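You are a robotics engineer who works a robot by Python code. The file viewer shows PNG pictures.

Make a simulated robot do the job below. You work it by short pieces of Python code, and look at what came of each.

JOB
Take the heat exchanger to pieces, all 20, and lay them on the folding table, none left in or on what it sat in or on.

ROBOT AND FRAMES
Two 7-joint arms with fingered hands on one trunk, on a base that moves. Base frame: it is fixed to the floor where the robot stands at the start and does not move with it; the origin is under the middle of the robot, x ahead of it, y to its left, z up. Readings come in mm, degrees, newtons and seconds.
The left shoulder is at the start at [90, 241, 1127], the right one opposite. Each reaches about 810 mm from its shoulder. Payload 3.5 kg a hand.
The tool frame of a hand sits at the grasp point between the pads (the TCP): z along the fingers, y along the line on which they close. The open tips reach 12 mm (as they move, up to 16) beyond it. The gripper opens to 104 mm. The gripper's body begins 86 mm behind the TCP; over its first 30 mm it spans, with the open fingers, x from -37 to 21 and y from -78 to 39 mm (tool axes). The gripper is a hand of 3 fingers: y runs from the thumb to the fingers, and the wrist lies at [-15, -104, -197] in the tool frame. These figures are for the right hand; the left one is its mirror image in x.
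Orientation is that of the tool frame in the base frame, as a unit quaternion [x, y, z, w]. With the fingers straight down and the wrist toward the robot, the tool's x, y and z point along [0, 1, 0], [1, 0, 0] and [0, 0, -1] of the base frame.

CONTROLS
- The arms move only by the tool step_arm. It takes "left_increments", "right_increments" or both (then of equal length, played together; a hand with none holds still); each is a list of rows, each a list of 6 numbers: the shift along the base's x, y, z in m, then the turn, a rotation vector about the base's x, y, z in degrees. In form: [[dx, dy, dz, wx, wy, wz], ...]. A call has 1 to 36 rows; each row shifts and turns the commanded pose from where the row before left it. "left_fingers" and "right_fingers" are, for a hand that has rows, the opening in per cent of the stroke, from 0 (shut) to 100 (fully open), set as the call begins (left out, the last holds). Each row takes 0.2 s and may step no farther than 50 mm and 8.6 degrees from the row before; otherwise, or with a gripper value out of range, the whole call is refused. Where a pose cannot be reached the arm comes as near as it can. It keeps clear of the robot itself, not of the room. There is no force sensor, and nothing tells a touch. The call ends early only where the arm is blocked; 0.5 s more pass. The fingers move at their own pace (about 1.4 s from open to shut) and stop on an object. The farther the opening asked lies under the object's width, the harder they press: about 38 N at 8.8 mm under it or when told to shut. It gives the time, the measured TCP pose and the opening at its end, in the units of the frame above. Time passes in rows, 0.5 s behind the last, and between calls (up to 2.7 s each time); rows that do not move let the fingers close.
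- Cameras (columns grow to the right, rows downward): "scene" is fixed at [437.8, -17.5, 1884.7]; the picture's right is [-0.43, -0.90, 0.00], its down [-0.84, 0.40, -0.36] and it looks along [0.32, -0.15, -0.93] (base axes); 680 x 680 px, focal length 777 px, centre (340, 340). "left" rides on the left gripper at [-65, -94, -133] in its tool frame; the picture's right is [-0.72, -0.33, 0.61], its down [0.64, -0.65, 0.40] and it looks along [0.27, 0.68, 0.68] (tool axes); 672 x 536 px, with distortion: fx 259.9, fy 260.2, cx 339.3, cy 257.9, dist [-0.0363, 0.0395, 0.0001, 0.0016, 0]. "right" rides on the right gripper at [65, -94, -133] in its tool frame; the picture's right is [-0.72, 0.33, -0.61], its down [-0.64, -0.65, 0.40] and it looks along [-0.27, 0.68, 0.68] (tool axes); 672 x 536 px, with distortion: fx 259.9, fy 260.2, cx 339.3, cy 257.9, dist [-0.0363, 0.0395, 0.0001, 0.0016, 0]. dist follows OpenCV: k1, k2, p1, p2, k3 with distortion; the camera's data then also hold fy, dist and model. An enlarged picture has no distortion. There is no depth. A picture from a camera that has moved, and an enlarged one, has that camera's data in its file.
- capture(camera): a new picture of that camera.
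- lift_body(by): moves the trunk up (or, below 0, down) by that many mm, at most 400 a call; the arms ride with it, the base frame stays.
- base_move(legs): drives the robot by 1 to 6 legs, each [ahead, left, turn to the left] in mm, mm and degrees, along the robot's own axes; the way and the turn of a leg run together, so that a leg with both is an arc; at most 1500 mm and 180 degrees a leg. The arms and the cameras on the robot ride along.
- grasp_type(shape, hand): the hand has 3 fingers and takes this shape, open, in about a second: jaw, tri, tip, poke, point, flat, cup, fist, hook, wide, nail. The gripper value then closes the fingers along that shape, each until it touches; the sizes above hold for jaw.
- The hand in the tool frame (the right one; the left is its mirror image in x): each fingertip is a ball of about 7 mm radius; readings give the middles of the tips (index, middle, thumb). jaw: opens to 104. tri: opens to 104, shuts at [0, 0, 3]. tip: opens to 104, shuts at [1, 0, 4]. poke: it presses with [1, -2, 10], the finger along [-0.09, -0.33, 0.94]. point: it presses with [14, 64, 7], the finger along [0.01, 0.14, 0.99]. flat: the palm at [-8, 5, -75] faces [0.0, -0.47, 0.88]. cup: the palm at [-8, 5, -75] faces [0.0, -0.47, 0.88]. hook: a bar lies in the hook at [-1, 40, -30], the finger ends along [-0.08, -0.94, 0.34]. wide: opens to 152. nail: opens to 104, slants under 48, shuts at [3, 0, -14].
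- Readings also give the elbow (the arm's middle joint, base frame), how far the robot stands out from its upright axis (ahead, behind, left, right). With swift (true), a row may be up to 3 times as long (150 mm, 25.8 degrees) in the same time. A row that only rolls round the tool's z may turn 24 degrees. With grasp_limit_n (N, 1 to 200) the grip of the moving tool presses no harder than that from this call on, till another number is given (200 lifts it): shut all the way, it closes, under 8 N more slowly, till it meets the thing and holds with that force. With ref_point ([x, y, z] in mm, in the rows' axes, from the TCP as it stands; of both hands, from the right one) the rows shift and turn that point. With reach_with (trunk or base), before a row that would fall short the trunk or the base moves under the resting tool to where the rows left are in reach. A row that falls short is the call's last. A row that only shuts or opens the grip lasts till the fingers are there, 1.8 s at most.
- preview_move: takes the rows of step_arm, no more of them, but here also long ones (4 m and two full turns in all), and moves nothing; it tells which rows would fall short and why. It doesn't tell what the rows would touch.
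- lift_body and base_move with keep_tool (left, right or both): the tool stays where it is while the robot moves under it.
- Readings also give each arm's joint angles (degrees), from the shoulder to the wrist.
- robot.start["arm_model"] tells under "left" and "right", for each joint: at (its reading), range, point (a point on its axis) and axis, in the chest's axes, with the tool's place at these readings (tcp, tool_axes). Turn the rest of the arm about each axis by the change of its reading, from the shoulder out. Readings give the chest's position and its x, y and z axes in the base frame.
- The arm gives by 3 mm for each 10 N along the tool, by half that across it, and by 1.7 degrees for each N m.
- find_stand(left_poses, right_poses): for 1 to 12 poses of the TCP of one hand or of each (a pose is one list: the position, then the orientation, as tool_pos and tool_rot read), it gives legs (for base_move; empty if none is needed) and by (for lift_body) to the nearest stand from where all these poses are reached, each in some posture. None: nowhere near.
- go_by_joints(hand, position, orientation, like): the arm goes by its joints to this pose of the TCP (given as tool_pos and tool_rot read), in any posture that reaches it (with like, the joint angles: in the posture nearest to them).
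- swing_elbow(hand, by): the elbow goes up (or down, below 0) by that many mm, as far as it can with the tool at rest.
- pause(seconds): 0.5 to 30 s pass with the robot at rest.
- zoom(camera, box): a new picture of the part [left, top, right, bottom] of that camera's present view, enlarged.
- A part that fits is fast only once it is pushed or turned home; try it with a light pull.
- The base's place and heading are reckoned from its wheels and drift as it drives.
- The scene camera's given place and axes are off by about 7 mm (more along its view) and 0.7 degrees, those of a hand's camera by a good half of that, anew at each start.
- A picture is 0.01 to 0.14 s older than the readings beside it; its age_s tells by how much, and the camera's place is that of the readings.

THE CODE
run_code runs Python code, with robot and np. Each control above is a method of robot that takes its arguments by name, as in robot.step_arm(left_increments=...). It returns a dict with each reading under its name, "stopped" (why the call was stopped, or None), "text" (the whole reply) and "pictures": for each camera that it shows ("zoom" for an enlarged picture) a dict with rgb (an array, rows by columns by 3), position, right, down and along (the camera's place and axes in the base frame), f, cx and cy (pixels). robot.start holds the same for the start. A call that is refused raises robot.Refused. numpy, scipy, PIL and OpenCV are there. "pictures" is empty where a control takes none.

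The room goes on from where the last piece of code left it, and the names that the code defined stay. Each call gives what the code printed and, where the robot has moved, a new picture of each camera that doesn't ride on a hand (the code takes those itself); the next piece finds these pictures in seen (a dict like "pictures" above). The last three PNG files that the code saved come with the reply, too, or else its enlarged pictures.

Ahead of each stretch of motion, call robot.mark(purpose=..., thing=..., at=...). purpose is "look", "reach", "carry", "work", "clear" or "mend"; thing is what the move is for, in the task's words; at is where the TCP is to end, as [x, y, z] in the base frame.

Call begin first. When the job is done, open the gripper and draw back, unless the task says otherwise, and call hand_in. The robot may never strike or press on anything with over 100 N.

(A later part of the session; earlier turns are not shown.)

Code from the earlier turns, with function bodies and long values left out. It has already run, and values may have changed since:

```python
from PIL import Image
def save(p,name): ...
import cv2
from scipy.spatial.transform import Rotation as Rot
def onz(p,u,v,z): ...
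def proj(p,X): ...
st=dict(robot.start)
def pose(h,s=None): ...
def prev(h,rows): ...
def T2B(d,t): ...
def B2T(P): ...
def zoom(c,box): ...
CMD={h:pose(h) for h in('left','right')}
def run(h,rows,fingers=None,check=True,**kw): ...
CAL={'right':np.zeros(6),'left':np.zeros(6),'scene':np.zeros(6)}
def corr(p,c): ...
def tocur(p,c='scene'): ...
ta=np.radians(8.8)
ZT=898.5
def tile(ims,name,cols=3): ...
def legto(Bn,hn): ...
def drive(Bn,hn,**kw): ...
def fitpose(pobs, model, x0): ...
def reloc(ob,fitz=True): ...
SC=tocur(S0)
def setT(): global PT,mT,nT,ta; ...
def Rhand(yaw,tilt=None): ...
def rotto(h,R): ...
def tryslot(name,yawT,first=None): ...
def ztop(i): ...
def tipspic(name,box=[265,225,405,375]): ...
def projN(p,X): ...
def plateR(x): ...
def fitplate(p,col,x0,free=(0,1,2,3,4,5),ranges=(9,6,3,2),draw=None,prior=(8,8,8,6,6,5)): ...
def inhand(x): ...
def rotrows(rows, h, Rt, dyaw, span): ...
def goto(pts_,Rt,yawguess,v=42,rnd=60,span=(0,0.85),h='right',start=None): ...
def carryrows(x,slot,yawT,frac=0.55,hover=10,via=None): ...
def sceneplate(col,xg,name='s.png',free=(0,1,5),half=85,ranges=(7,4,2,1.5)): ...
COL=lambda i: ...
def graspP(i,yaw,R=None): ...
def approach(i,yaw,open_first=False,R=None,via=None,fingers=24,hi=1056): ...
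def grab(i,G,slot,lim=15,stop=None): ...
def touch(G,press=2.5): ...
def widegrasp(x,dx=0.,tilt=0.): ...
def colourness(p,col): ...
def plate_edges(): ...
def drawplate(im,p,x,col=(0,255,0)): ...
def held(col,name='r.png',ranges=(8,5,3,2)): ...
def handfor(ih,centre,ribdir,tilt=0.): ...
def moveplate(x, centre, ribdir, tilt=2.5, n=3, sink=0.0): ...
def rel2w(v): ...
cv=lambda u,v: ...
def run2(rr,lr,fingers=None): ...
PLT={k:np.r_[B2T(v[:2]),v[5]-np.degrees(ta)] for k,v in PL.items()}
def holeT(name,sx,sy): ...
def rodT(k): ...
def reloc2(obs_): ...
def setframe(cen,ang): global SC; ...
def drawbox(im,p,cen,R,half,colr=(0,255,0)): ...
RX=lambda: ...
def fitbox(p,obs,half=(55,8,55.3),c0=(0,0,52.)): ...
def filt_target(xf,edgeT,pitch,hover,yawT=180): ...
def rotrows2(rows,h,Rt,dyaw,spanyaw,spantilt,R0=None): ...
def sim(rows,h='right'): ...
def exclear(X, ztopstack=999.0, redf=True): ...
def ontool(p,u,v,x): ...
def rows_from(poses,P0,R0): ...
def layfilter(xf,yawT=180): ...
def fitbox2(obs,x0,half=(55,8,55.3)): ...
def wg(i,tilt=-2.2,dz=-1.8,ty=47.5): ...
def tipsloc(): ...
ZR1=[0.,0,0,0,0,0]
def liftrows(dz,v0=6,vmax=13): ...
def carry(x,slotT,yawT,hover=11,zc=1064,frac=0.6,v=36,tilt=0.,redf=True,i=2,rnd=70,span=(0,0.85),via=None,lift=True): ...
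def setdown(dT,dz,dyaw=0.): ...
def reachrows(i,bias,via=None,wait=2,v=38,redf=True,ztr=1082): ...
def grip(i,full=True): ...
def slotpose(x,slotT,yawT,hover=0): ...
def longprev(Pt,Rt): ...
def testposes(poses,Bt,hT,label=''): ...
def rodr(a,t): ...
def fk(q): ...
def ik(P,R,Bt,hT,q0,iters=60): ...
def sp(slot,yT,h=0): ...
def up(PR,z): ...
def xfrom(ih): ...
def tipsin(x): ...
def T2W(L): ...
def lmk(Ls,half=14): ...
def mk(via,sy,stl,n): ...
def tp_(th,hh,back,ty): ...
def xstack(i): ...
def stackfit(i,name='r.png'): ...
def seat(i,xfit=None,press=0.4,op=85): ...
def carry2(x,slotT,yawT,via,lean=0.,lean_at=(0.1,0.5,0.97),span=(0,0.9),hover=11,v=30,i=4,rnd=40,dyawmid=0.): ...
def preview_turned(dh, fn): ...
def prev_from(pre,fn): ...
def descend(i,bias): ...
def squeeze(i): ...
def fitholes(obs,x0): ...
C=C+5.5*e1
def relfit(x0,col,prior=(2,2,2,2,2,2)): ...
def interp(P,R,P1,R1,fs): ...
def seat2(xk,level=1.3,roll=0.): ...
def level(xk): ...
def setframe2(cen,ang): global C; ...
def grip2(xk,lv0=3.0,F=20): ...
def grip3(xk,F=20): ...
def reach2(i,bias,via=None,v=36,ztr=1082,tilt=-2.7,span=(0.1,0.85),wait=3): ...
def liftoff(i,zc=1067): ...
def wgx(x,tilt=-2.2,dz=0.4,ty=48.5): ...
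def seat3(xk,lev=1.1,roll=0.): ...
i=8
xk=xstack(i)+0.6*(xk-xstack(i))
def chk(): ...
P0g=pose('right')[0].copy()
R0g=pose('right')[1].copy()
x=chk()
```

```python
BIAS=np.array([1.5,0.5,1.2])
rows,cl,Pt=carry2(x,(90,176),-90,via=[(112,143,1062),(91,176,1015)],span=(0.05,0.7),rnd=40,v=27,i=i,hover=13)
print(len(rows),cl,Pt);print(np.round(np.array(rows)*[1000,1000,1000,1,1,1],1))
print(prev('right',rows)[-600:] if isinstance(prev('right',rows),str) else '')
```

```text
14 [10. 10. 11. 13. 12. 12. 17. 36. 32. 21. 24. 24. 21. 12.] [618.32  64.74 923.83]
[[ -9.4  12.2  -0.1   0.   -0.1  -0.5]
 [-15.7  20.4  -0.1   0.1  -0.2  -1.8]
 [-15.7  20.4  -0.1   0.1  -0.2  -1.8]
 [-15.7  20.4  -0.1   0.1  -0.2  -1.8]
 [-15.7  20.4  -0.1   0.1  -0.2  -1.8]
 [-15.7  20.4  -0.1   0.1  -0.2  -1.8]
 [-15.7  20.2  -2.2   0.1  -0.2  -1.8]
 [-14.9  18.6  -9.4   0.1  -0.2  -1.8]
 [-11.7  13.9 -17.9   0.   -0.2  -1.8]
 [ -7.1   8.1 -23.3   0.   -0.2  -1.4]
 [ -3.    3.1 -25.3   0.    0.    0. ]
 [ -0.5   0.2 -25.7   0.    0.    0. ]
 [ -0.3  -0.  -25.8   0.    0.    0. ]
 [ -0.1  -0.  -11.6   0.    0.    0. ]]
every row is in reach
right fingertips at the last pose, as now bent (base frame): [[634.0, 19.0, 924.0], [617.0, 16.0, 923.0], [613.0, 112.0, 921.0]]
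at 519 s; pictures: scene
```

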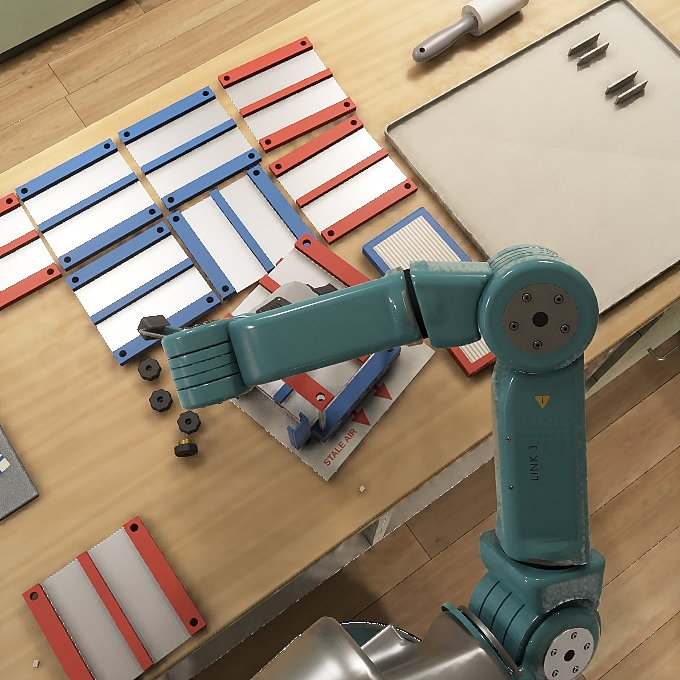

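```python
run('right',rows)
print(st['right_fingertips'])
x=held(COL(i));print(B2T(x[:2]),x[2],x[5]-np.degrees(ta))
```

```text
t=522.2 right pos [621.1  65.6 924.7] err [2.78 0.86 0.87] rot err [-0.06 -0.12 -0.19] yaw -80.6 open 82.5 q [113.5, -4.9, -102.1, 100.4, -71.9, 114.0, 15.3]
[[5.6, 47.8, 4.5], [-11.3, 48.5, 3.9], [-1.0, -47.1, 2.9]]
plate [626.35  29.62 923.14   0.06  -1.27   8.58] inl (84, 113) in tool [-0.41 36.25  3.24] tilt(tool) [-0.13  1.26] dyaw -0.2 open 82.5
[ 91.96 178.64] 923.1439278606925 0.2551282353846851
at 522 s; pictures: scene, r.png
```

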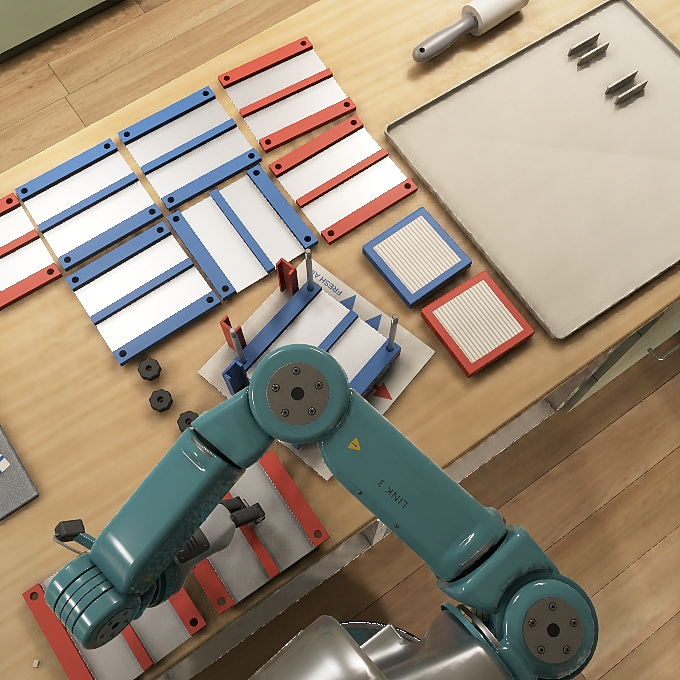

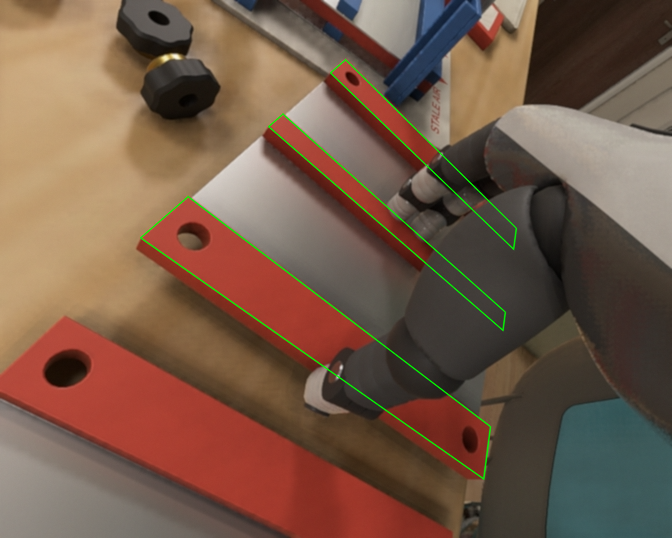

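```python
run('right',setdown((-1.0,-1.8),14.0)+[ZR1])
print(st['right_fingertips'])
x=held(COL(i));print(B2T(x[:2]),x[2],x[5]-np.degrees(ta))
```

```text
t=523.2 right pos [619.4  62.3 913.5] err [ 1.81 -0.51  3.67] rot err [-0.06 -0.01 -0.19] yaw -80.6 open 81.2 q [110.1, -4.2, -101.7, 101.1, -74.7, 115.0, 16.4]
[[5.6, 47.8, 4.5], [-11.3, 48.5, 3.9], [-1.0, -47.1, 2.9]]
plate [625.17  27.05 909.88   0.89  -1.66   9.23] inl (83, 117) in tool [ 0.15 35.51  5.28] tilt(tool) [0.62 1.77] dyaw 0.4 open 81.2
[ 90.41 176.26] 909.883006595953 0.9070951076361649
at 523 s; pictures: scene, r.png
```

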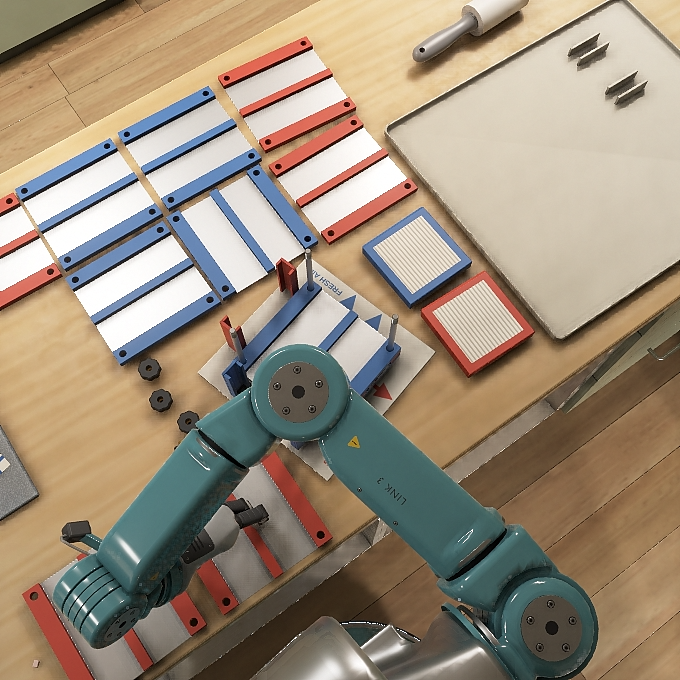

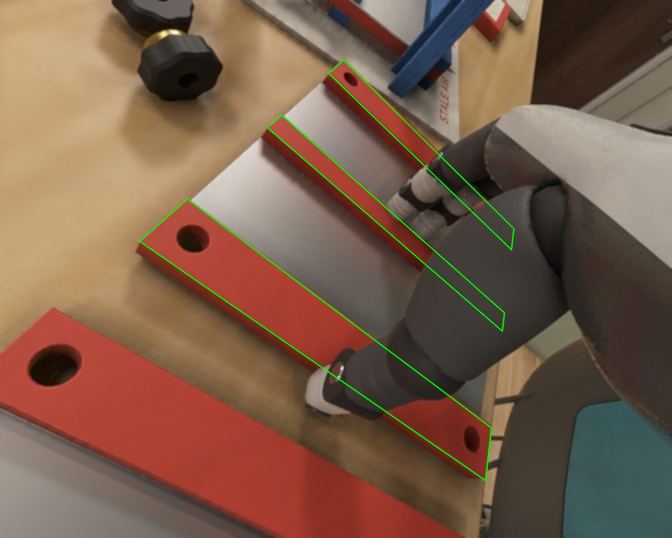

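```python
i=9;bias=np.array([1.0,0.8,1.6])
rows,G=reach2(i,bias,v=32,span=(0.08,0.92));print(G);print(np.round(np.array(rows)*[1000,1000,1000,1,1,1],1));prev('right',rows)
```

```text
22 clear [76. 76. 76. 76. 69. 57. 56. 51. 54. 47. 44. 54. 55. 39. 27. 30. 40. 48. 24. 10.  3.  3.]
[ 744.48 -162.59  935.03]
[[  0.    0.    0.    0.    0.    0. ]
 [  0.    0.    0.    0.    0.    0. ]
 [  0.    0.    0.    0.    0.    0. ]
 [  0.    0.    9.    0.    0.    0. ]
 [  3.4  -6.   17.3   0.    0.    0. ]
 [  5.6  -9.9  28.8  -0.    0.1   5.6]
 [  5.6  -9.9  28.8  -0.    0.1   7.8]
 [  6.  -10.6  28.4  -0.1   0.1   7.8]
 [  8.5 -15.3  25.4  -0.1   0.1   7.8]
 [ 11.6 -20.8  19.5  -0.1   0.1   7.8]
 [ 14.  -25.2  11.   -0.1   0.1   7.8]
 [ 14.9 -26.8   3.4  -0.1   0.1   7.8]
 [ 15.  -27.   -0.2  -0.1   0.    7.8]
 [ 15.  -27.   -0.3  -0.1   0.    7.8]
 [ 14.8 -26.7  -3.6  -0.1   0.    7.8]
 [ 10.1 -18.2 -21.5  -0.1  -0.    7.8]
 [  1.5  -2.7 -30.6  -0.1  -0.    7.8]
 [  0.    0.  -30.9  -0.1  -0.    7.8]
 [  0.    0.  -30.9  -0.1  -0.    5.6]
 [  0.    0.  -13.9   0.    0.    0. ]
 [  0.    0.   -7.    0.    0.    0. ]
 [  0.    0.    0.    0.    0.    0. ]]
at 523 s; pictures: scene
```

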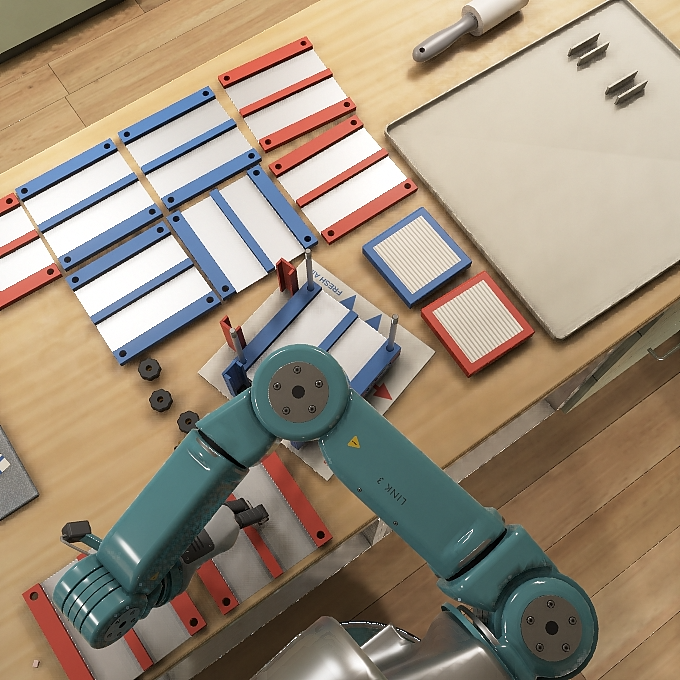

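```python
rows,G=reach2(i,bias,v=30,span=(0.04,0.8));mx=np.abs(np.array(rows)[:,3:]).max();print(mx,np.round(np.array(rows)[:,5],1));print(prev('right',rows))
if np.linalg.norm(np.array(rows)[:,3:],axis=1).max()<8.6:
    robot.mark(purpose='reach',thing='heat exchanger plate 10',at=[float(a) for a in G])
    run('right',rows,fingers=87)
    xk=stackfit(i);xk=xstack(i)+0.6*(xk-xstack(i));print(tipsin(xk),level(xk))
    xs_=sceneplate(COL(8),np.r_[T2B(90.4,176.3),908,0,0,np.degrees(ta)])
```

```text
23 clear [76. 76. 76. 76. 69. 59. 55. 50. 51. 56. 51. 57. 62. 43. 33. 35. 48. 50. 50. 23. 10.  3.  3.]
8.148794770987942 [0.  0.  0.  0.  2.6 8.1 8.1 8.1 8.1 8.1 8.1 8.1 8.1 8.1 8.1 8.1 8.1 4.9 0.  0.  0.  0.  0. ]
every row is in reach
right fingertips at the last pose, as now bent (base frame): [[787.0, -138.0, 943.0], [794.0, -154.0, 943.0], [703.0, -183.0, 939.0]]
t=528.6 right pos [ 744.5 -163.7  943.1] err [ 1.02 -0.31  0.67] rot err [ 0.14  0.16 -0.42] yaw 24.6 open 91.0 q [121.9, 80.2, -110.9, 136.3, -117.3, 59.1, -129.4]
stack fit off [-0.75  2.61  0.  ] 0.98 (60, 86)
[array([  4.8, -17.3,   9.2]), array([-12.7, -18. ,   8.8]), array([ 0.5, 88.2,  5.1])] 9.17983756588876
scene: T [ 90.36 176.03] z 908.0 rot 0.2 (141, 147)
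at 529 s; pictures: scene, r.png, s.png
```

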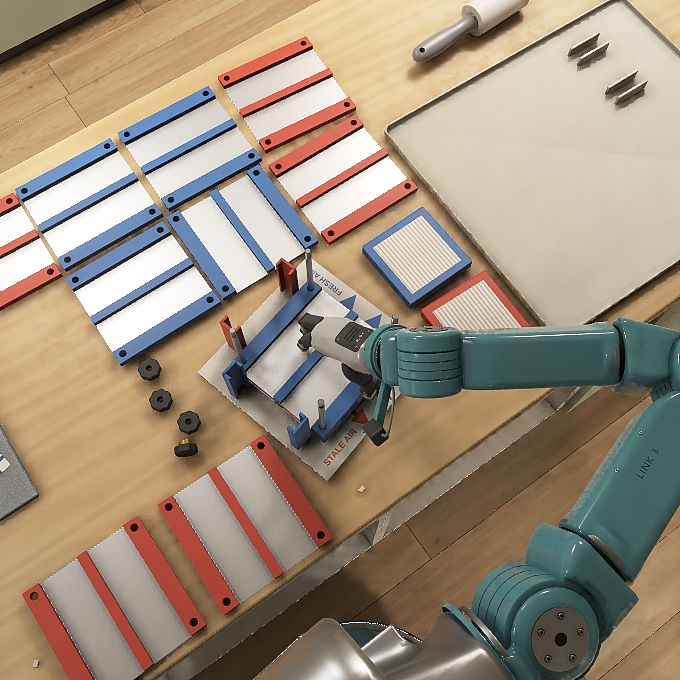

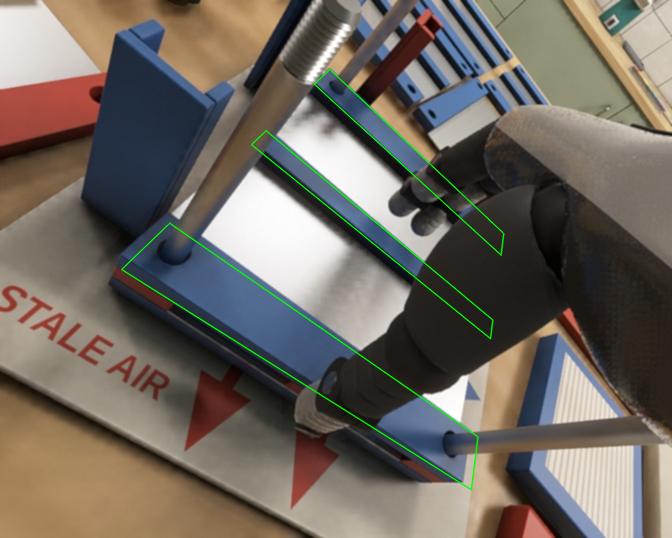

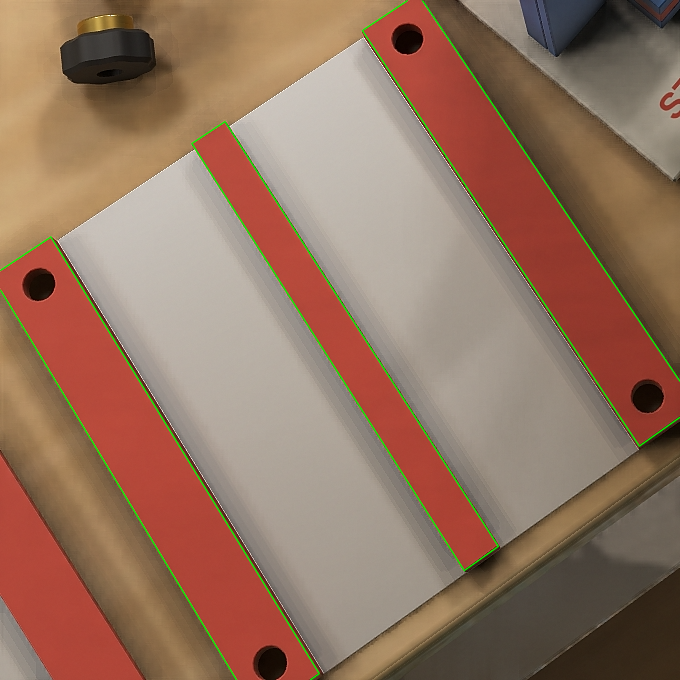

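```python
PLT['R1']=np.array([90.4,176.0,0.2])
tgt=np.array([742.95,-162.5,ztop(i)+0.6]);d=(tgt-CMD['right'][0])/1000;print(d*1000)
run('right',[[d[0],d[1],d[2]*0.4,0,0,0],[0,0,d[2]*0.4,0,0,0],[0,0,d[2]*0.2,0,0,0],ZR1])
xk=xstack(i);print(tipsin(xk),'level %.1f'%level(xk),st['right_fingertips']);save(zoom('right',[300,235,370,291]),'z0.png')
```

```text
[-0.53  0.89 -9.41]
t=529.9 right pos [ 744.5 -161.4  934.8] err [1.55 1.1  1.78] rot err [ 0.08  0.07 -0.42] yaw 24.6 open 91.0 q [120.5, 80.3, -111.5, 136.6, -119.4, 58.1, -128.4]
[array([  6.6, -16.6,   1. ]), array([-10.9, -17.5,   0.6]), array([ 1.3, 88.8, -3.2])] level 0.9 [[6.2, 51.4, 3.8], [-11.3, 52.4, 4.2], [0.1, -54.1, 3.1]]
at 530 s; pictures: scene, z0.png
```

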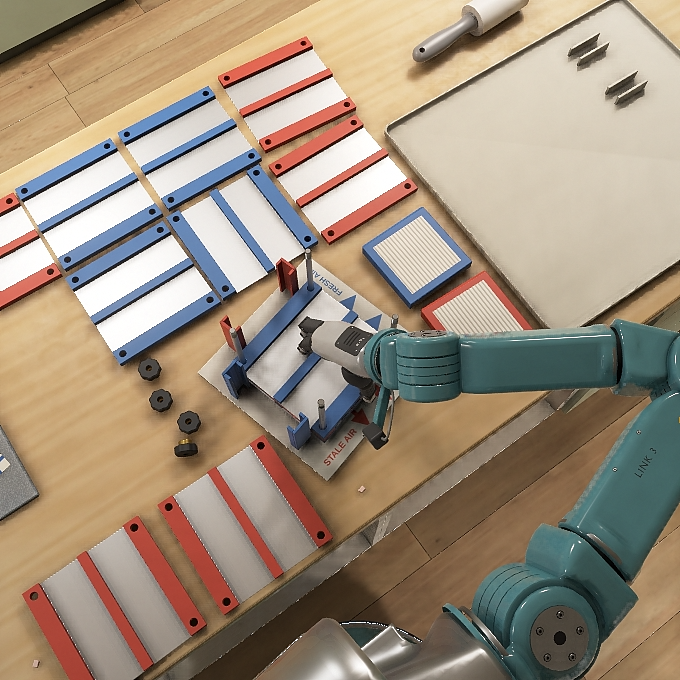

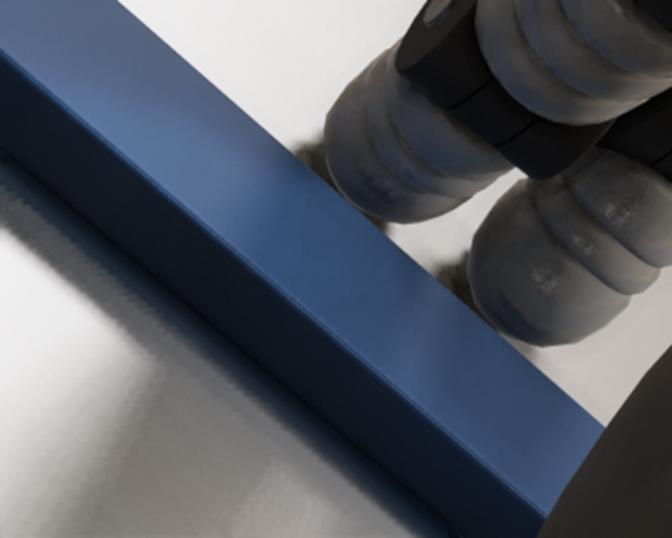

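```python
run('right',[ZR1]*3,fingers=0,grasp_limit_n=32)
print(st['right_fingertips']);print(tipsin(xk),'level %.1f'%level(xk));save(zoom('right',[300,235,370,291]),'z0.png')
```

```text
t=531.1 right pos [ 744.7 -162.8  935.4] err [ 1.75 -0.3   2.38] rot err [ 0.08  0.07 -0.42] yaw 24.6 open 83.3 q [120.5, 80.4, -111.4, 136.7, -119.3, 58.2, -128.5]
[[4.5, 47.2, 4.0], [-10.6, 48.2, 4.2], [0.2, -47.3, 2.8]]
[array([  3.6, -12. ,   1.2]), array([-11.5, -12.9,   1. ]), array([-0. , 82.4, -2. ])] level 1.5
at 531 s; pictures: scene, z0.png
```

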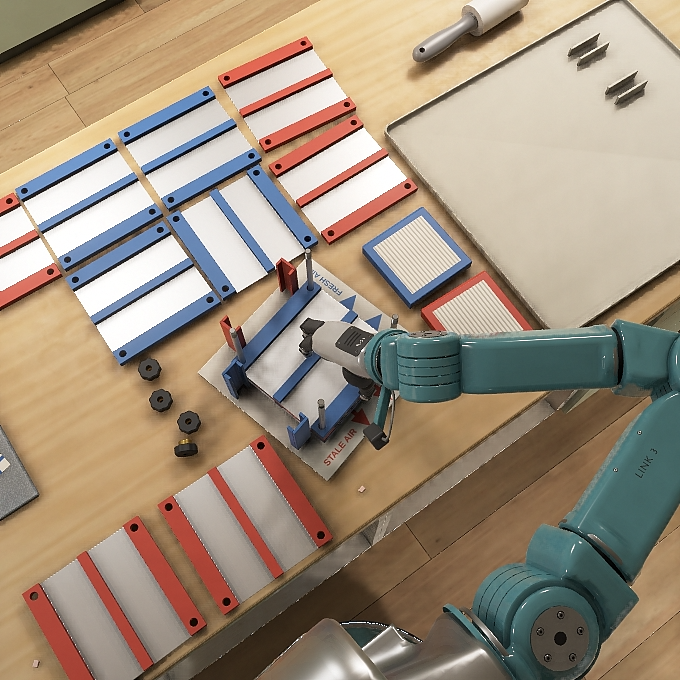

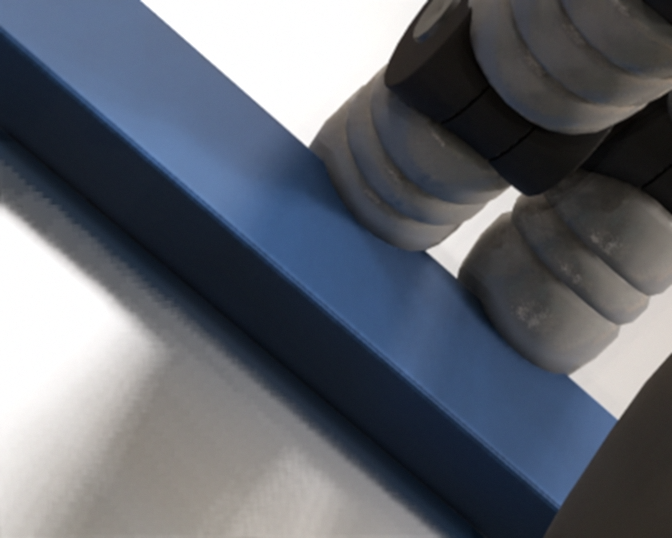

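```python
robot.mark(purpose='carry',thing='heat exchanger plate 10',at=[float(a) for a in np.r_[T2B(404,289),912]])
P0g=pose('right')[0].copy();R0g=pose('right')[1].copy()
dzs=[2,3,4,7,10]+[12]*8+[10];print(sum(dzs))
run('right',[[0.0002*d/132,0.0009*d/132,d/1000,0,0,0] for d in dzs])
x=chk()
```

```text
132
t=534.5 right pos [ 746.  -161.8 1068.2] err [ 2.85 -0.2   3.18] rot err [ 0.14  0.16 -0.42] yaw 24.6 open 82.5 q [138.6, 75.9, -101.5, 129.6, -93.0, 73.3, -137.4]
[[4.5, 47.2, 4.0], [-10.6, 48.2, 4.2], [0.2, -47.3, 2.8]] [  1.3   1.  132.8] [0.06 0.1  0.  ]
plate [ 780.36 -144.51 1063.69   -0.75   -0.5   114.25] inl (84, 104) in tool [ 1.85 38.17  6.26] tilt(tool) [-0.15 -0.89] dyaw 0.3 open 82.5
from rods [3.72 3.19]
at 534 s; pictures: scene, z.png, r.png
```

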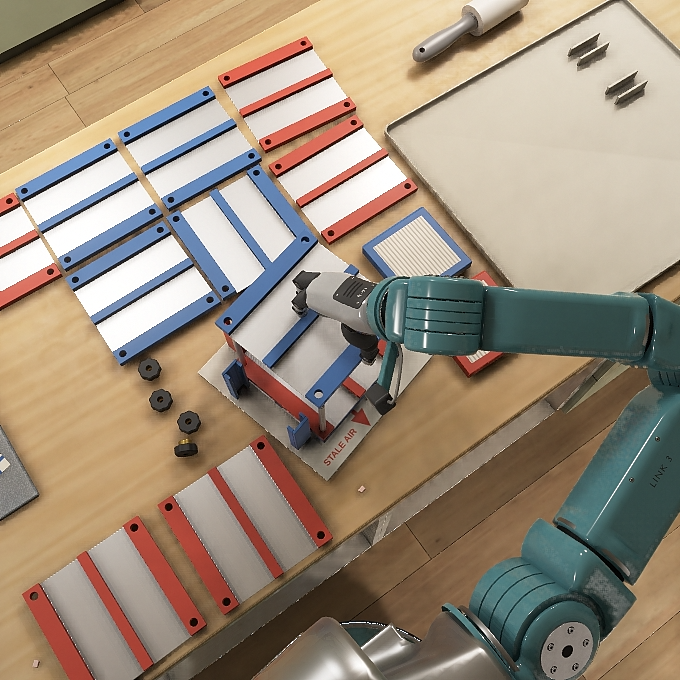

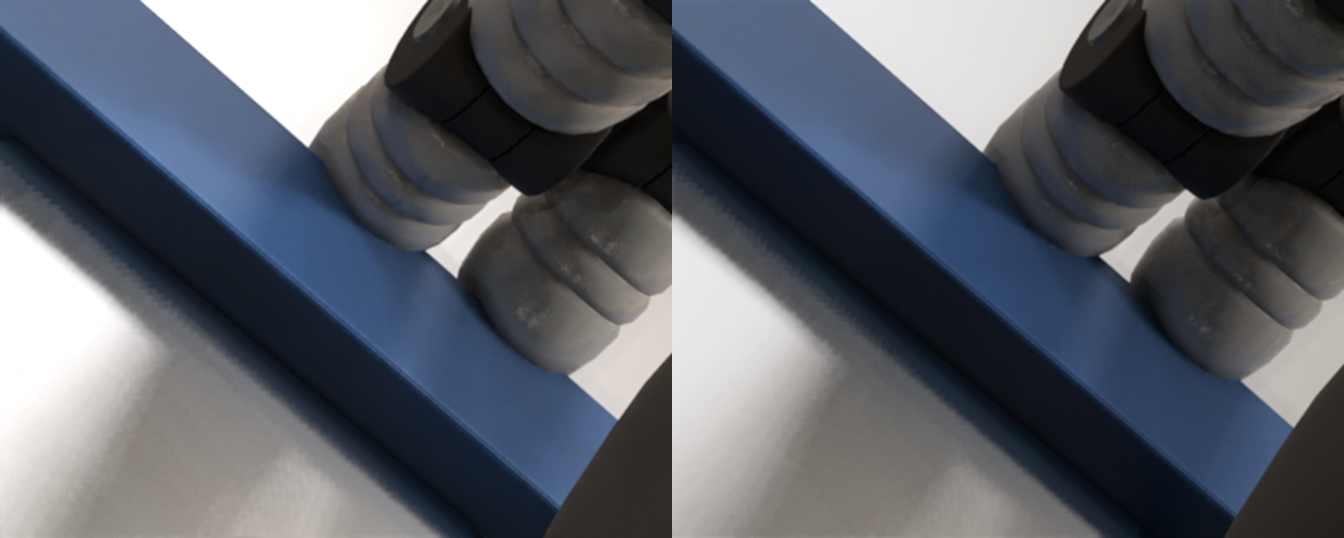

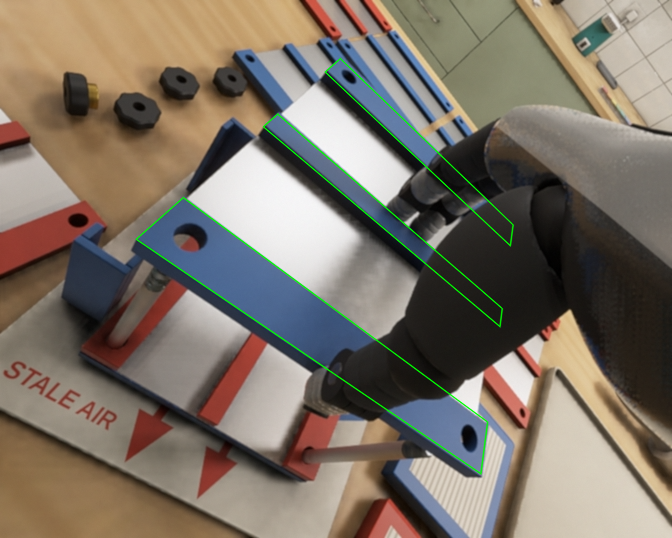

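```python
for uv in [(0,428),(20,462),(38,495),(0,522)]:
    print(uv,B2T(onz(SC,uv,ZT+4)[:2]))
BIAS=np.array([2.0,0.3,0.5])
rows,cl,Pt=carry2(x,(440,289),0,via=[(340,150,1063),(432,282,975)],span=(0.05,0.8),rnd=50,v=29,i=i,hover=13)
print(len(rows),cl,Pt);print(np.round(np.array(rows)*[1000,1000,1000,1,1,1],1))
print(prev('right',rows))
```

```text
Traceback (most recent call last):
  File "code252", line 2, in <module>
    print(uv,B2T(onz(SC,uv,ZT+4)[:2]))
                 ~~~^^^^^^^^^^^^
TypeError: onz() missing 1 required positional argument: 'z'
at 534 s; pictures: none, as the robot has not moved
```

```python
for uv in [(0,428),(20,462),(38,495),(0,522)]:
    print(uv,B2T(onz(SC,*uv,ZT+4)[:2]))
BIAS=np.array([2.0,0.3,0.5])
rows,cl,Pt=carry2(x,(440,289),0,via=[(340,150,1063),(432,282,975)],span=(0.05,0.8),rnd=50,v=29,i=i,hover=13)
print(len(rows),cl,Pt);print(np.round(np.array(rows)*[1000,1000,1000,1,1,1],1))
print(prev('right',rows))
```

```text
(0, 428) [375.5  376.14]
(20, 462) [319.64 374.66]
(38, 495) [268.13 374.75]
(0, 522) [264.8  429.34]
17 [ 10.  10.  11.  11.  12.  12.  12.   8.  21.  45.  61.  80. 102. 105. 107. 109. 110.] [915.   181.64 925.09]
[[  7.2  14.9   0.2   0.    0.   -0.2]
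 [ 12.1  24.8   0.3   0.1   0.1  -1.3]
 [ 12.1  24.8   0.3   0.1   0.   -1.3]
 [ 12.1  24.8   0.3   0.1   0.   -1.3]
 [ 12.1  24.8   0.3   0.1   0.   -1.3]
 [ 12.1  24.8   0.3   0.1   0.   -1.3]
 [ 12.1  24.8  -0.7   0.1   0.   -1.3]
 [ 12.   24.4  -4.4   0.1   0.   -1.3]
 [ 11.6  23.5  -8.4   0.1   0.   -1.3]
 [ 11.1  22.2 -12.    0.1   0.   -1.3]
 [ 10.8  21.6 -13.2   0.1   0.   -1.3]
 [ 10.8  21.6 -13.2   0.1   0.   -1.3]
 [ 10.8  21.6 -13.3   0.1   0.   -1.3]
 [ 10.   19.5 -16.6   0.    0.   -0.8]
 [  8.1  14.6 -21.8   0.    0.    0. ]
 [  5.4   8.5 -25.6   0.    0.    0. ]
 [  1.7   2.1 -12.1   0.    0.    0. ]]
every row is in reach
right fingertips at the last pose, as now bent (base frame): [[963.0, 195.0, 925.0], [966.0, 178.0, 925.0], [871.0, 176.0, 922.0]]
at 534 s; pictures: scene
```

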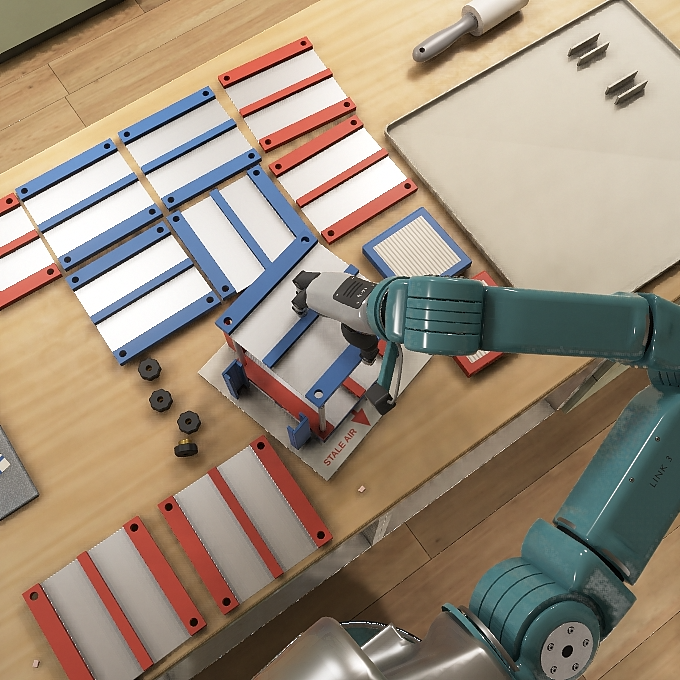

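```python
rows,cl,Pt=carry2(x,(440,289.5),0,via=[(354,170,1064),(432,282,975)],span=(0.05,0.8),rnd=50,v=29,i=i,hover=14)
print(len(rows),cl,Pt)
if cl.min()>=10:
    run('right',rows)
    print(st['right_fingertips'])
    x=held(COL(i));print(B2T(x[:2]),x[2],x[5]-np.degrees(ta))
    xs_=sceneplate(COL(i),np.r_[x[:3],0,0,x[5]])
```

```text
17 [ 10.  11.  11.  12.  12.  13.  13.  12.  25.  49.  66.  82. 104. 106. 108. 109. 111.] [914.92 182.14 926.09]
t=538.2 right pos [917.3 181.4 928.6] err [ 2.38 -0.74  2.51] rot err [-0.03  0.02 -0.11] yaw 8.3 open 80.9 q [106.2, -3.4, -103.0, 53.3, -114.1, 63.2, -110.8]
[[4.5, 47.2, 4.0], [-10.6, 48.2, 4.2], [1.6, -46.9, 2.2]]
plate [954.84 189.63 923.68   1.    -0.03  97.34] inl (97, 111) in tool [ 2.91 38.06  6.59] tilt(tool) [-0.16  0.98] dyaw -0.5 open 80.9
[440.14 289.41] 923.6839530283869 89.02030032033377
scene: T [439.3  288.25] z 923.7 rot -2.3 (46, 59)
at 538 s; pictures: scene, r.png, s.png
```

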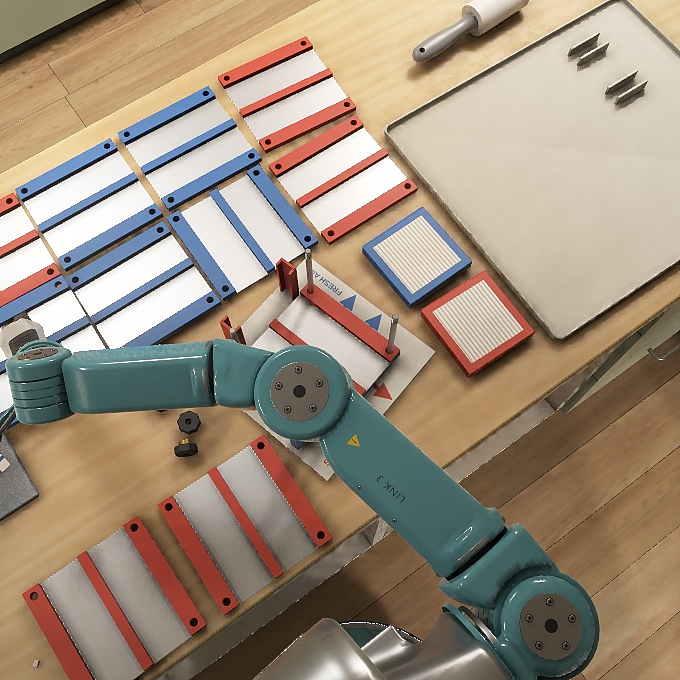

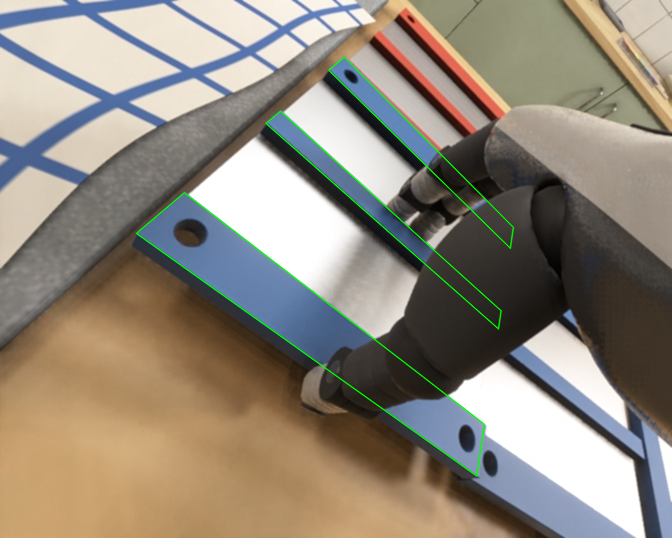

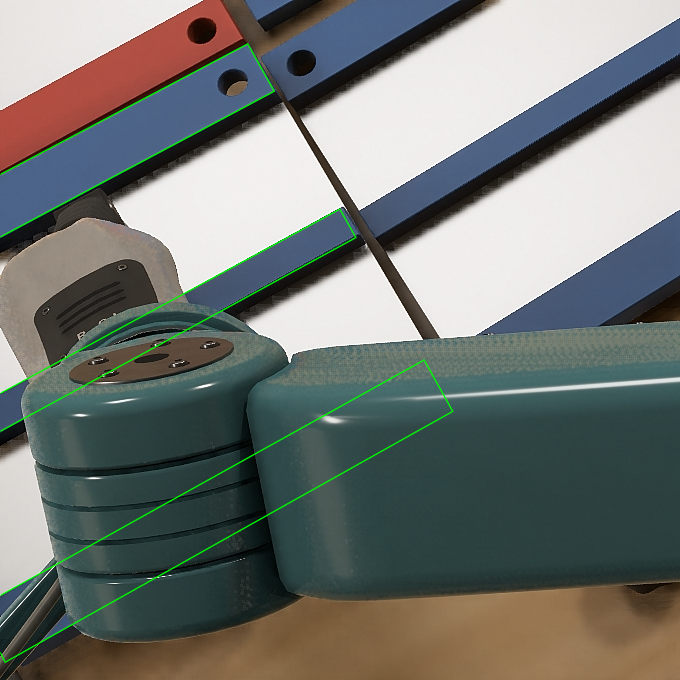

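```python
z_=zoom('right',[0,0,400,320]);p=corr(z_,CAL['right']);im=np.asarray(p['rgb']).astype(np.uint8).copy()
for t_,col in [(370,(255,0,0)),(375,(0,255,0)),(380,(255,255,0))]:
    pts=np.array([proj(p,T2W(np.array([d_,t_,ZT]))) for d_ in np.arange(300,700,10)]).astype(np.int32)
    cv2.polylines(im,[pts],False,col,1)
Image.fromarray(cv2.resize(im,None,fx=1.6,fy=1.6,interpolation=cv2.INTER_CUBIC)).save('r.png')
z=tocur(zoom('scene',[40,250,120,330]));save(z,'s.png')
```

```text
at 538 s; pictures: r.png, s.png
```

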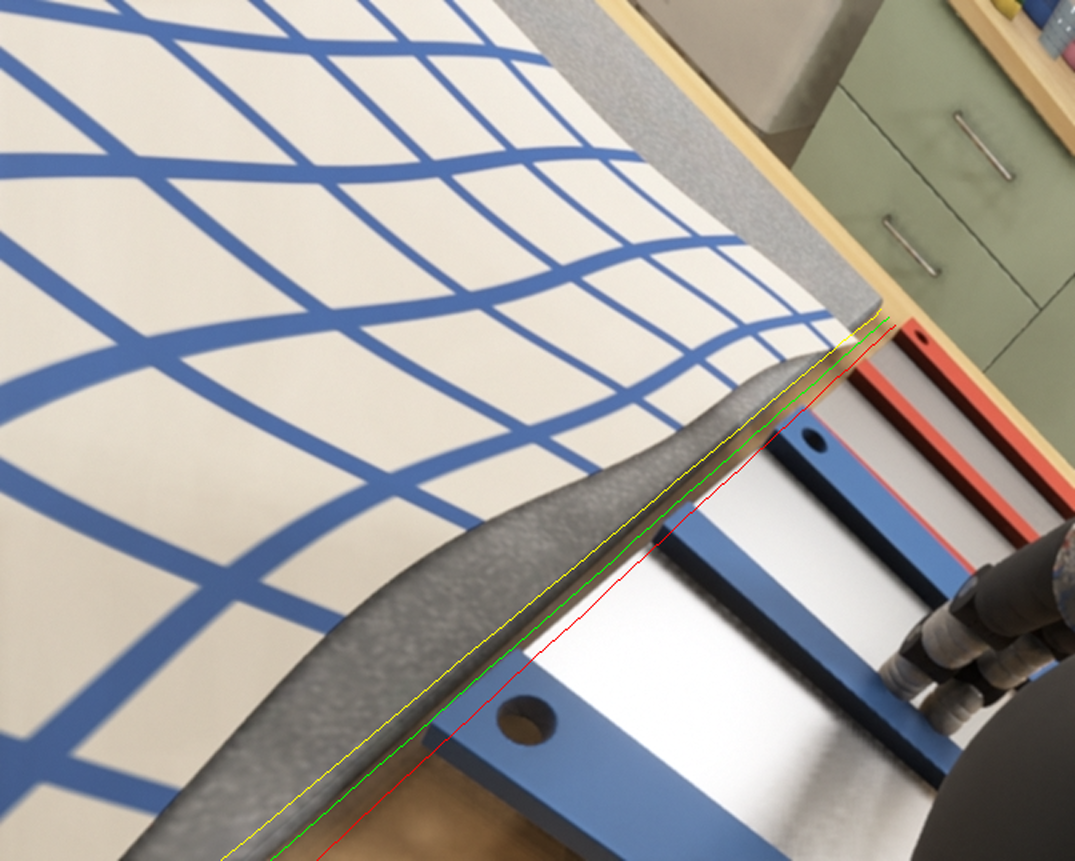

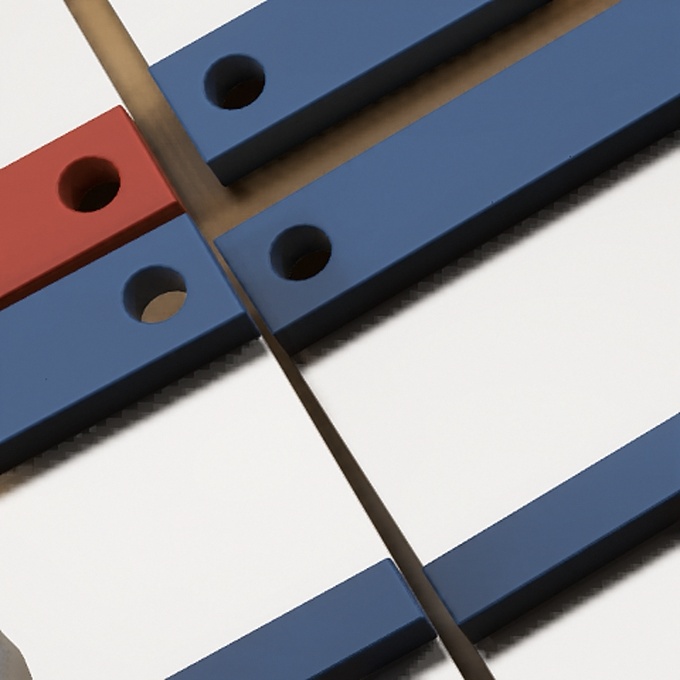

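```python
r1=setdown((0.0,0.2),14.5,1.5)
r1[0][2],r1[1][2],r1[2][2]=-0.003,-0.006,-0.0055
r1[0][5],r1[1][5]=1.3,0.2
run('right',r1+[ZR1])
print(st['right_fingertips'])
x=held(COL(i));print(B2T(x[:2]),x[2],x[5]-np.degrees(ta))
z=tocur(zoom('scene',[40,250,120,330]));save(z,'s.png')
```

```text
t=539.5 right pos [916.7 182.1 913.7] err [ 1.81 -0.24  2.11] rot err [-0.05  0.01 -0.47] yaw 9.8 open 80.9 q [102.5, -2.6, -98.1, 53.7, -119.6, 64.2, -112.6]
[[4.5, 47.2, 4.0], [-10.6, 48.2, 4.2], [1.6, -46.9, 2.2]]
plate [954.19 190.28 909.91   0.74  -0.13  98.76] inl (94, 116) in tool [ 2.12 38.11  5.46] tilt(tool) [-0.25  0.71] dyaw -0.2 open 80.9
[439.6  290.14] 909.9095383142685 90.43749873099517
at 540 s; pictures: scene, r.png, s.png
```

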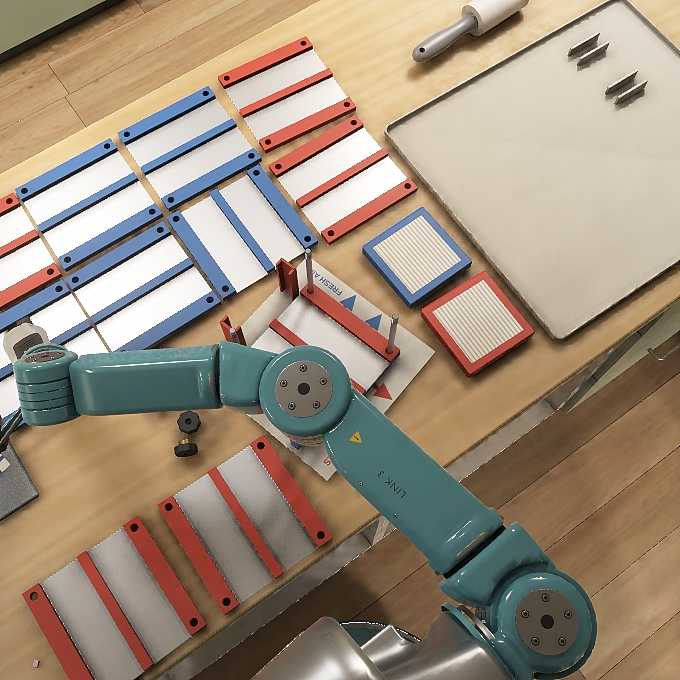

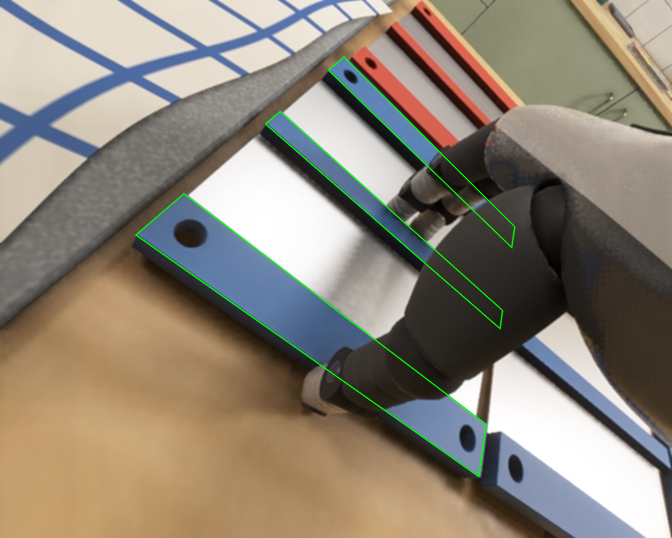

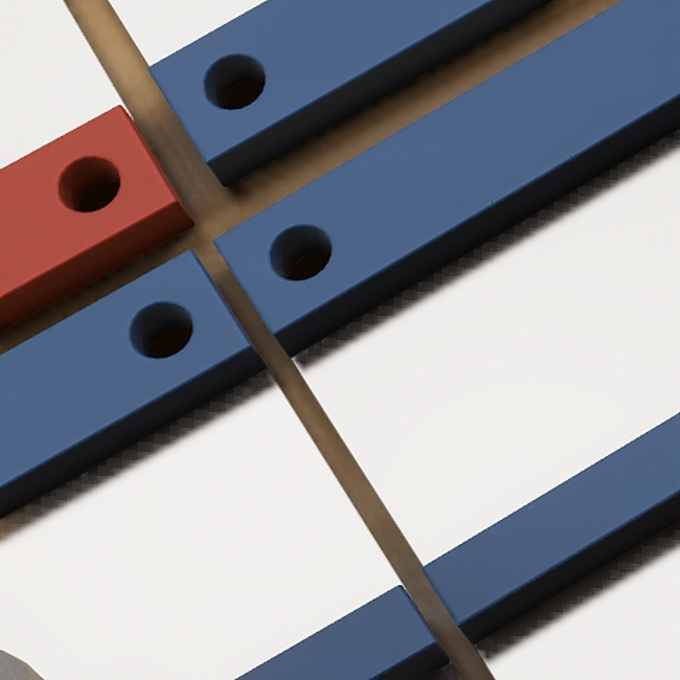

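```python
PLT['D2']=np.array([439.6,290.0,90.4])
i=10;bias=np.array([1.66,-2.2,2.5])
rows,G=reach2(i,bias,v=36,span=(0.1,0.75));print(np.round(np.array(rows)*[1000,1000,1000,1,1,1],1));tx=prev('right',rows);print(tx)
if np.linalg.norm(np.array(rows)[:,3:],axis=1).max()<8.6 and 'every row' in tx:
    robot.mark(purpose='reach',thing='heat exchanger plate 11',at=[float(a) for a in G])
    run('right',rows,fingers=87)
    xk=stackfit(i);xk=xstack(i)+0.6*(xk-xstack(i));print(tipsin(xk),level(xk),CMD['right'][0])
```

```text
22 clear [150. 150. 150. 150. 143. 140. 149. 147. 137. 125.  95.  62.  46.  54.  61.  53.  35.  27.  27.  10.   3.   3.]
[[  0.    0.    0.    0.    0.    0. ]
 [  0.    0.    0.    0.    0.    0. ]
 [  0.    0.    0.    0.    0.    0. ]
 [  0.    0.    9.    0.    0.    0. ]
 [ -4.5  -8.8  19.1   0.    0.    0. ]
 [ -7.6 -14.7  31.8  -0.   -0.   -2.9]
 [ -7.6 -14.7  31.8  -0.1  -0.   -7.2]
 [ -8.5 -16.4  30.7  -0.1  -0.   -7.2]
 [-11.8 -22.7  24.9  -0.1  -0.   -7.2]
 [-14.8 -28.3  15.9  -0.1   0.   -7.2]
 [-16.4 -31.2   6.   -0.1   0.   -7.2]
 [-16.7 -31.7   0.   -0.1   0.   -7.2]
 [-16.7 -31.7  -0.4  -0.1   0.   -7.2]
 [-16.7 -31.7  -0.4  -0.1   0.1  -7.2]
 [-16.7 -31.7  -0.9  -0.1   0.1  -7.2]
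 [-13.9 -26.3 -17.5  -0.1   0.1  -7.2]
 [ -2.9  -5.5 -34.8   0.    0.    0. ]
 [  0.    0.  -35.9   0.    0.    0. ]
 [  0.    0.  -35.9   0.    0.    0. ]
 [  0.    0.  -16.1   0.    0.    0. ]
 [  0.    0.   -7.    0.    0.    0. ]
 [  0.    0.    0.    0.    0.    0. ]]
every row is in reach
right fingertips at the last pose, as now bent (base frame): [[787.0, -153.0, 932.0], [772.0, -161.0, 932.0], [744.0, -69.0, 929.0]]
t=544.7 right pos [ 760.1 -108.8  933.6] err [0.   4.55 1.59] rot err [-0.08 -0.14  0.03] yaw -65.4 open 89.0 q [131.8, 25.9, -126.8, 114.3, -90.1, 95.8, -25.8]
stack fit off [3.75 1.05 0.  ] 0.77 (42, 69)
[array([  4.5, -11.4,   9. ]), array([-12.3,  -9.9,   8.8]), array([-0.9, 94.1,  5. ])] 9.420604964477945 [ 760.1  -113.35  932.01]
at 545 s; pictures: scene, r.png
```

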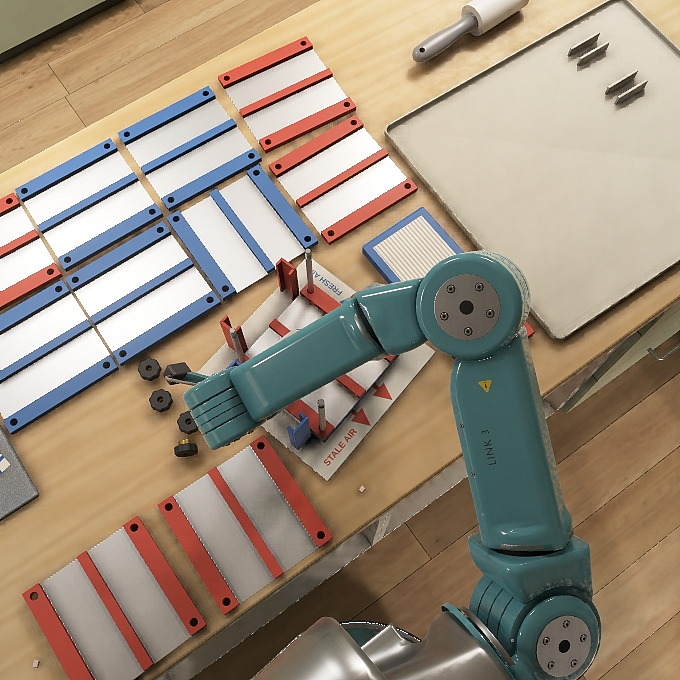

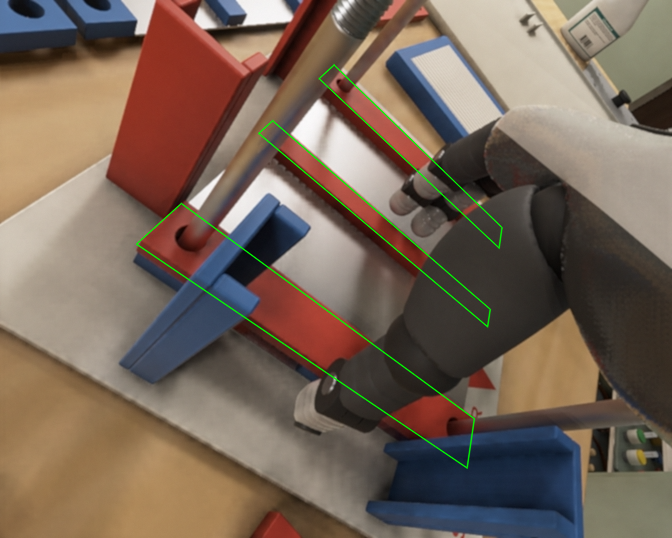

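```python
xk=xstack(i).copy();xk[:3]+=plateR(xk)@np.array([2.9,0.4,0]);xk[5]+=0.5
seat3(xk,0.9)
print(CMD['right'][0],st['right_fingertips'])
```

```text
seat 1.6 -5.2 -8.5 yaw 0.5
t=545.6 right pos [ 764.2 -114.7  925.6] err [0.86 2.33 2.11] rot err [ 0.05 -0.23 -0.34] yaw -65.0 open 89.0 q [130.8, 26.5, -127.6, 113.8, -91.6, 95.0, -26.1]
[array([  5.1, -18.3,   1. ]), array([-11.7, -16.8,   0.7]), array([-0.3, 87.3, -2.9])] level 1.3
[ 763.34 -117.03  923.49] [[5.8, 52.9, 4.3], [-11.0, 51.5, 4.4], [-0.4, -52.7, 3.1]]
at 546 s; pictures: scene, z0.png
```

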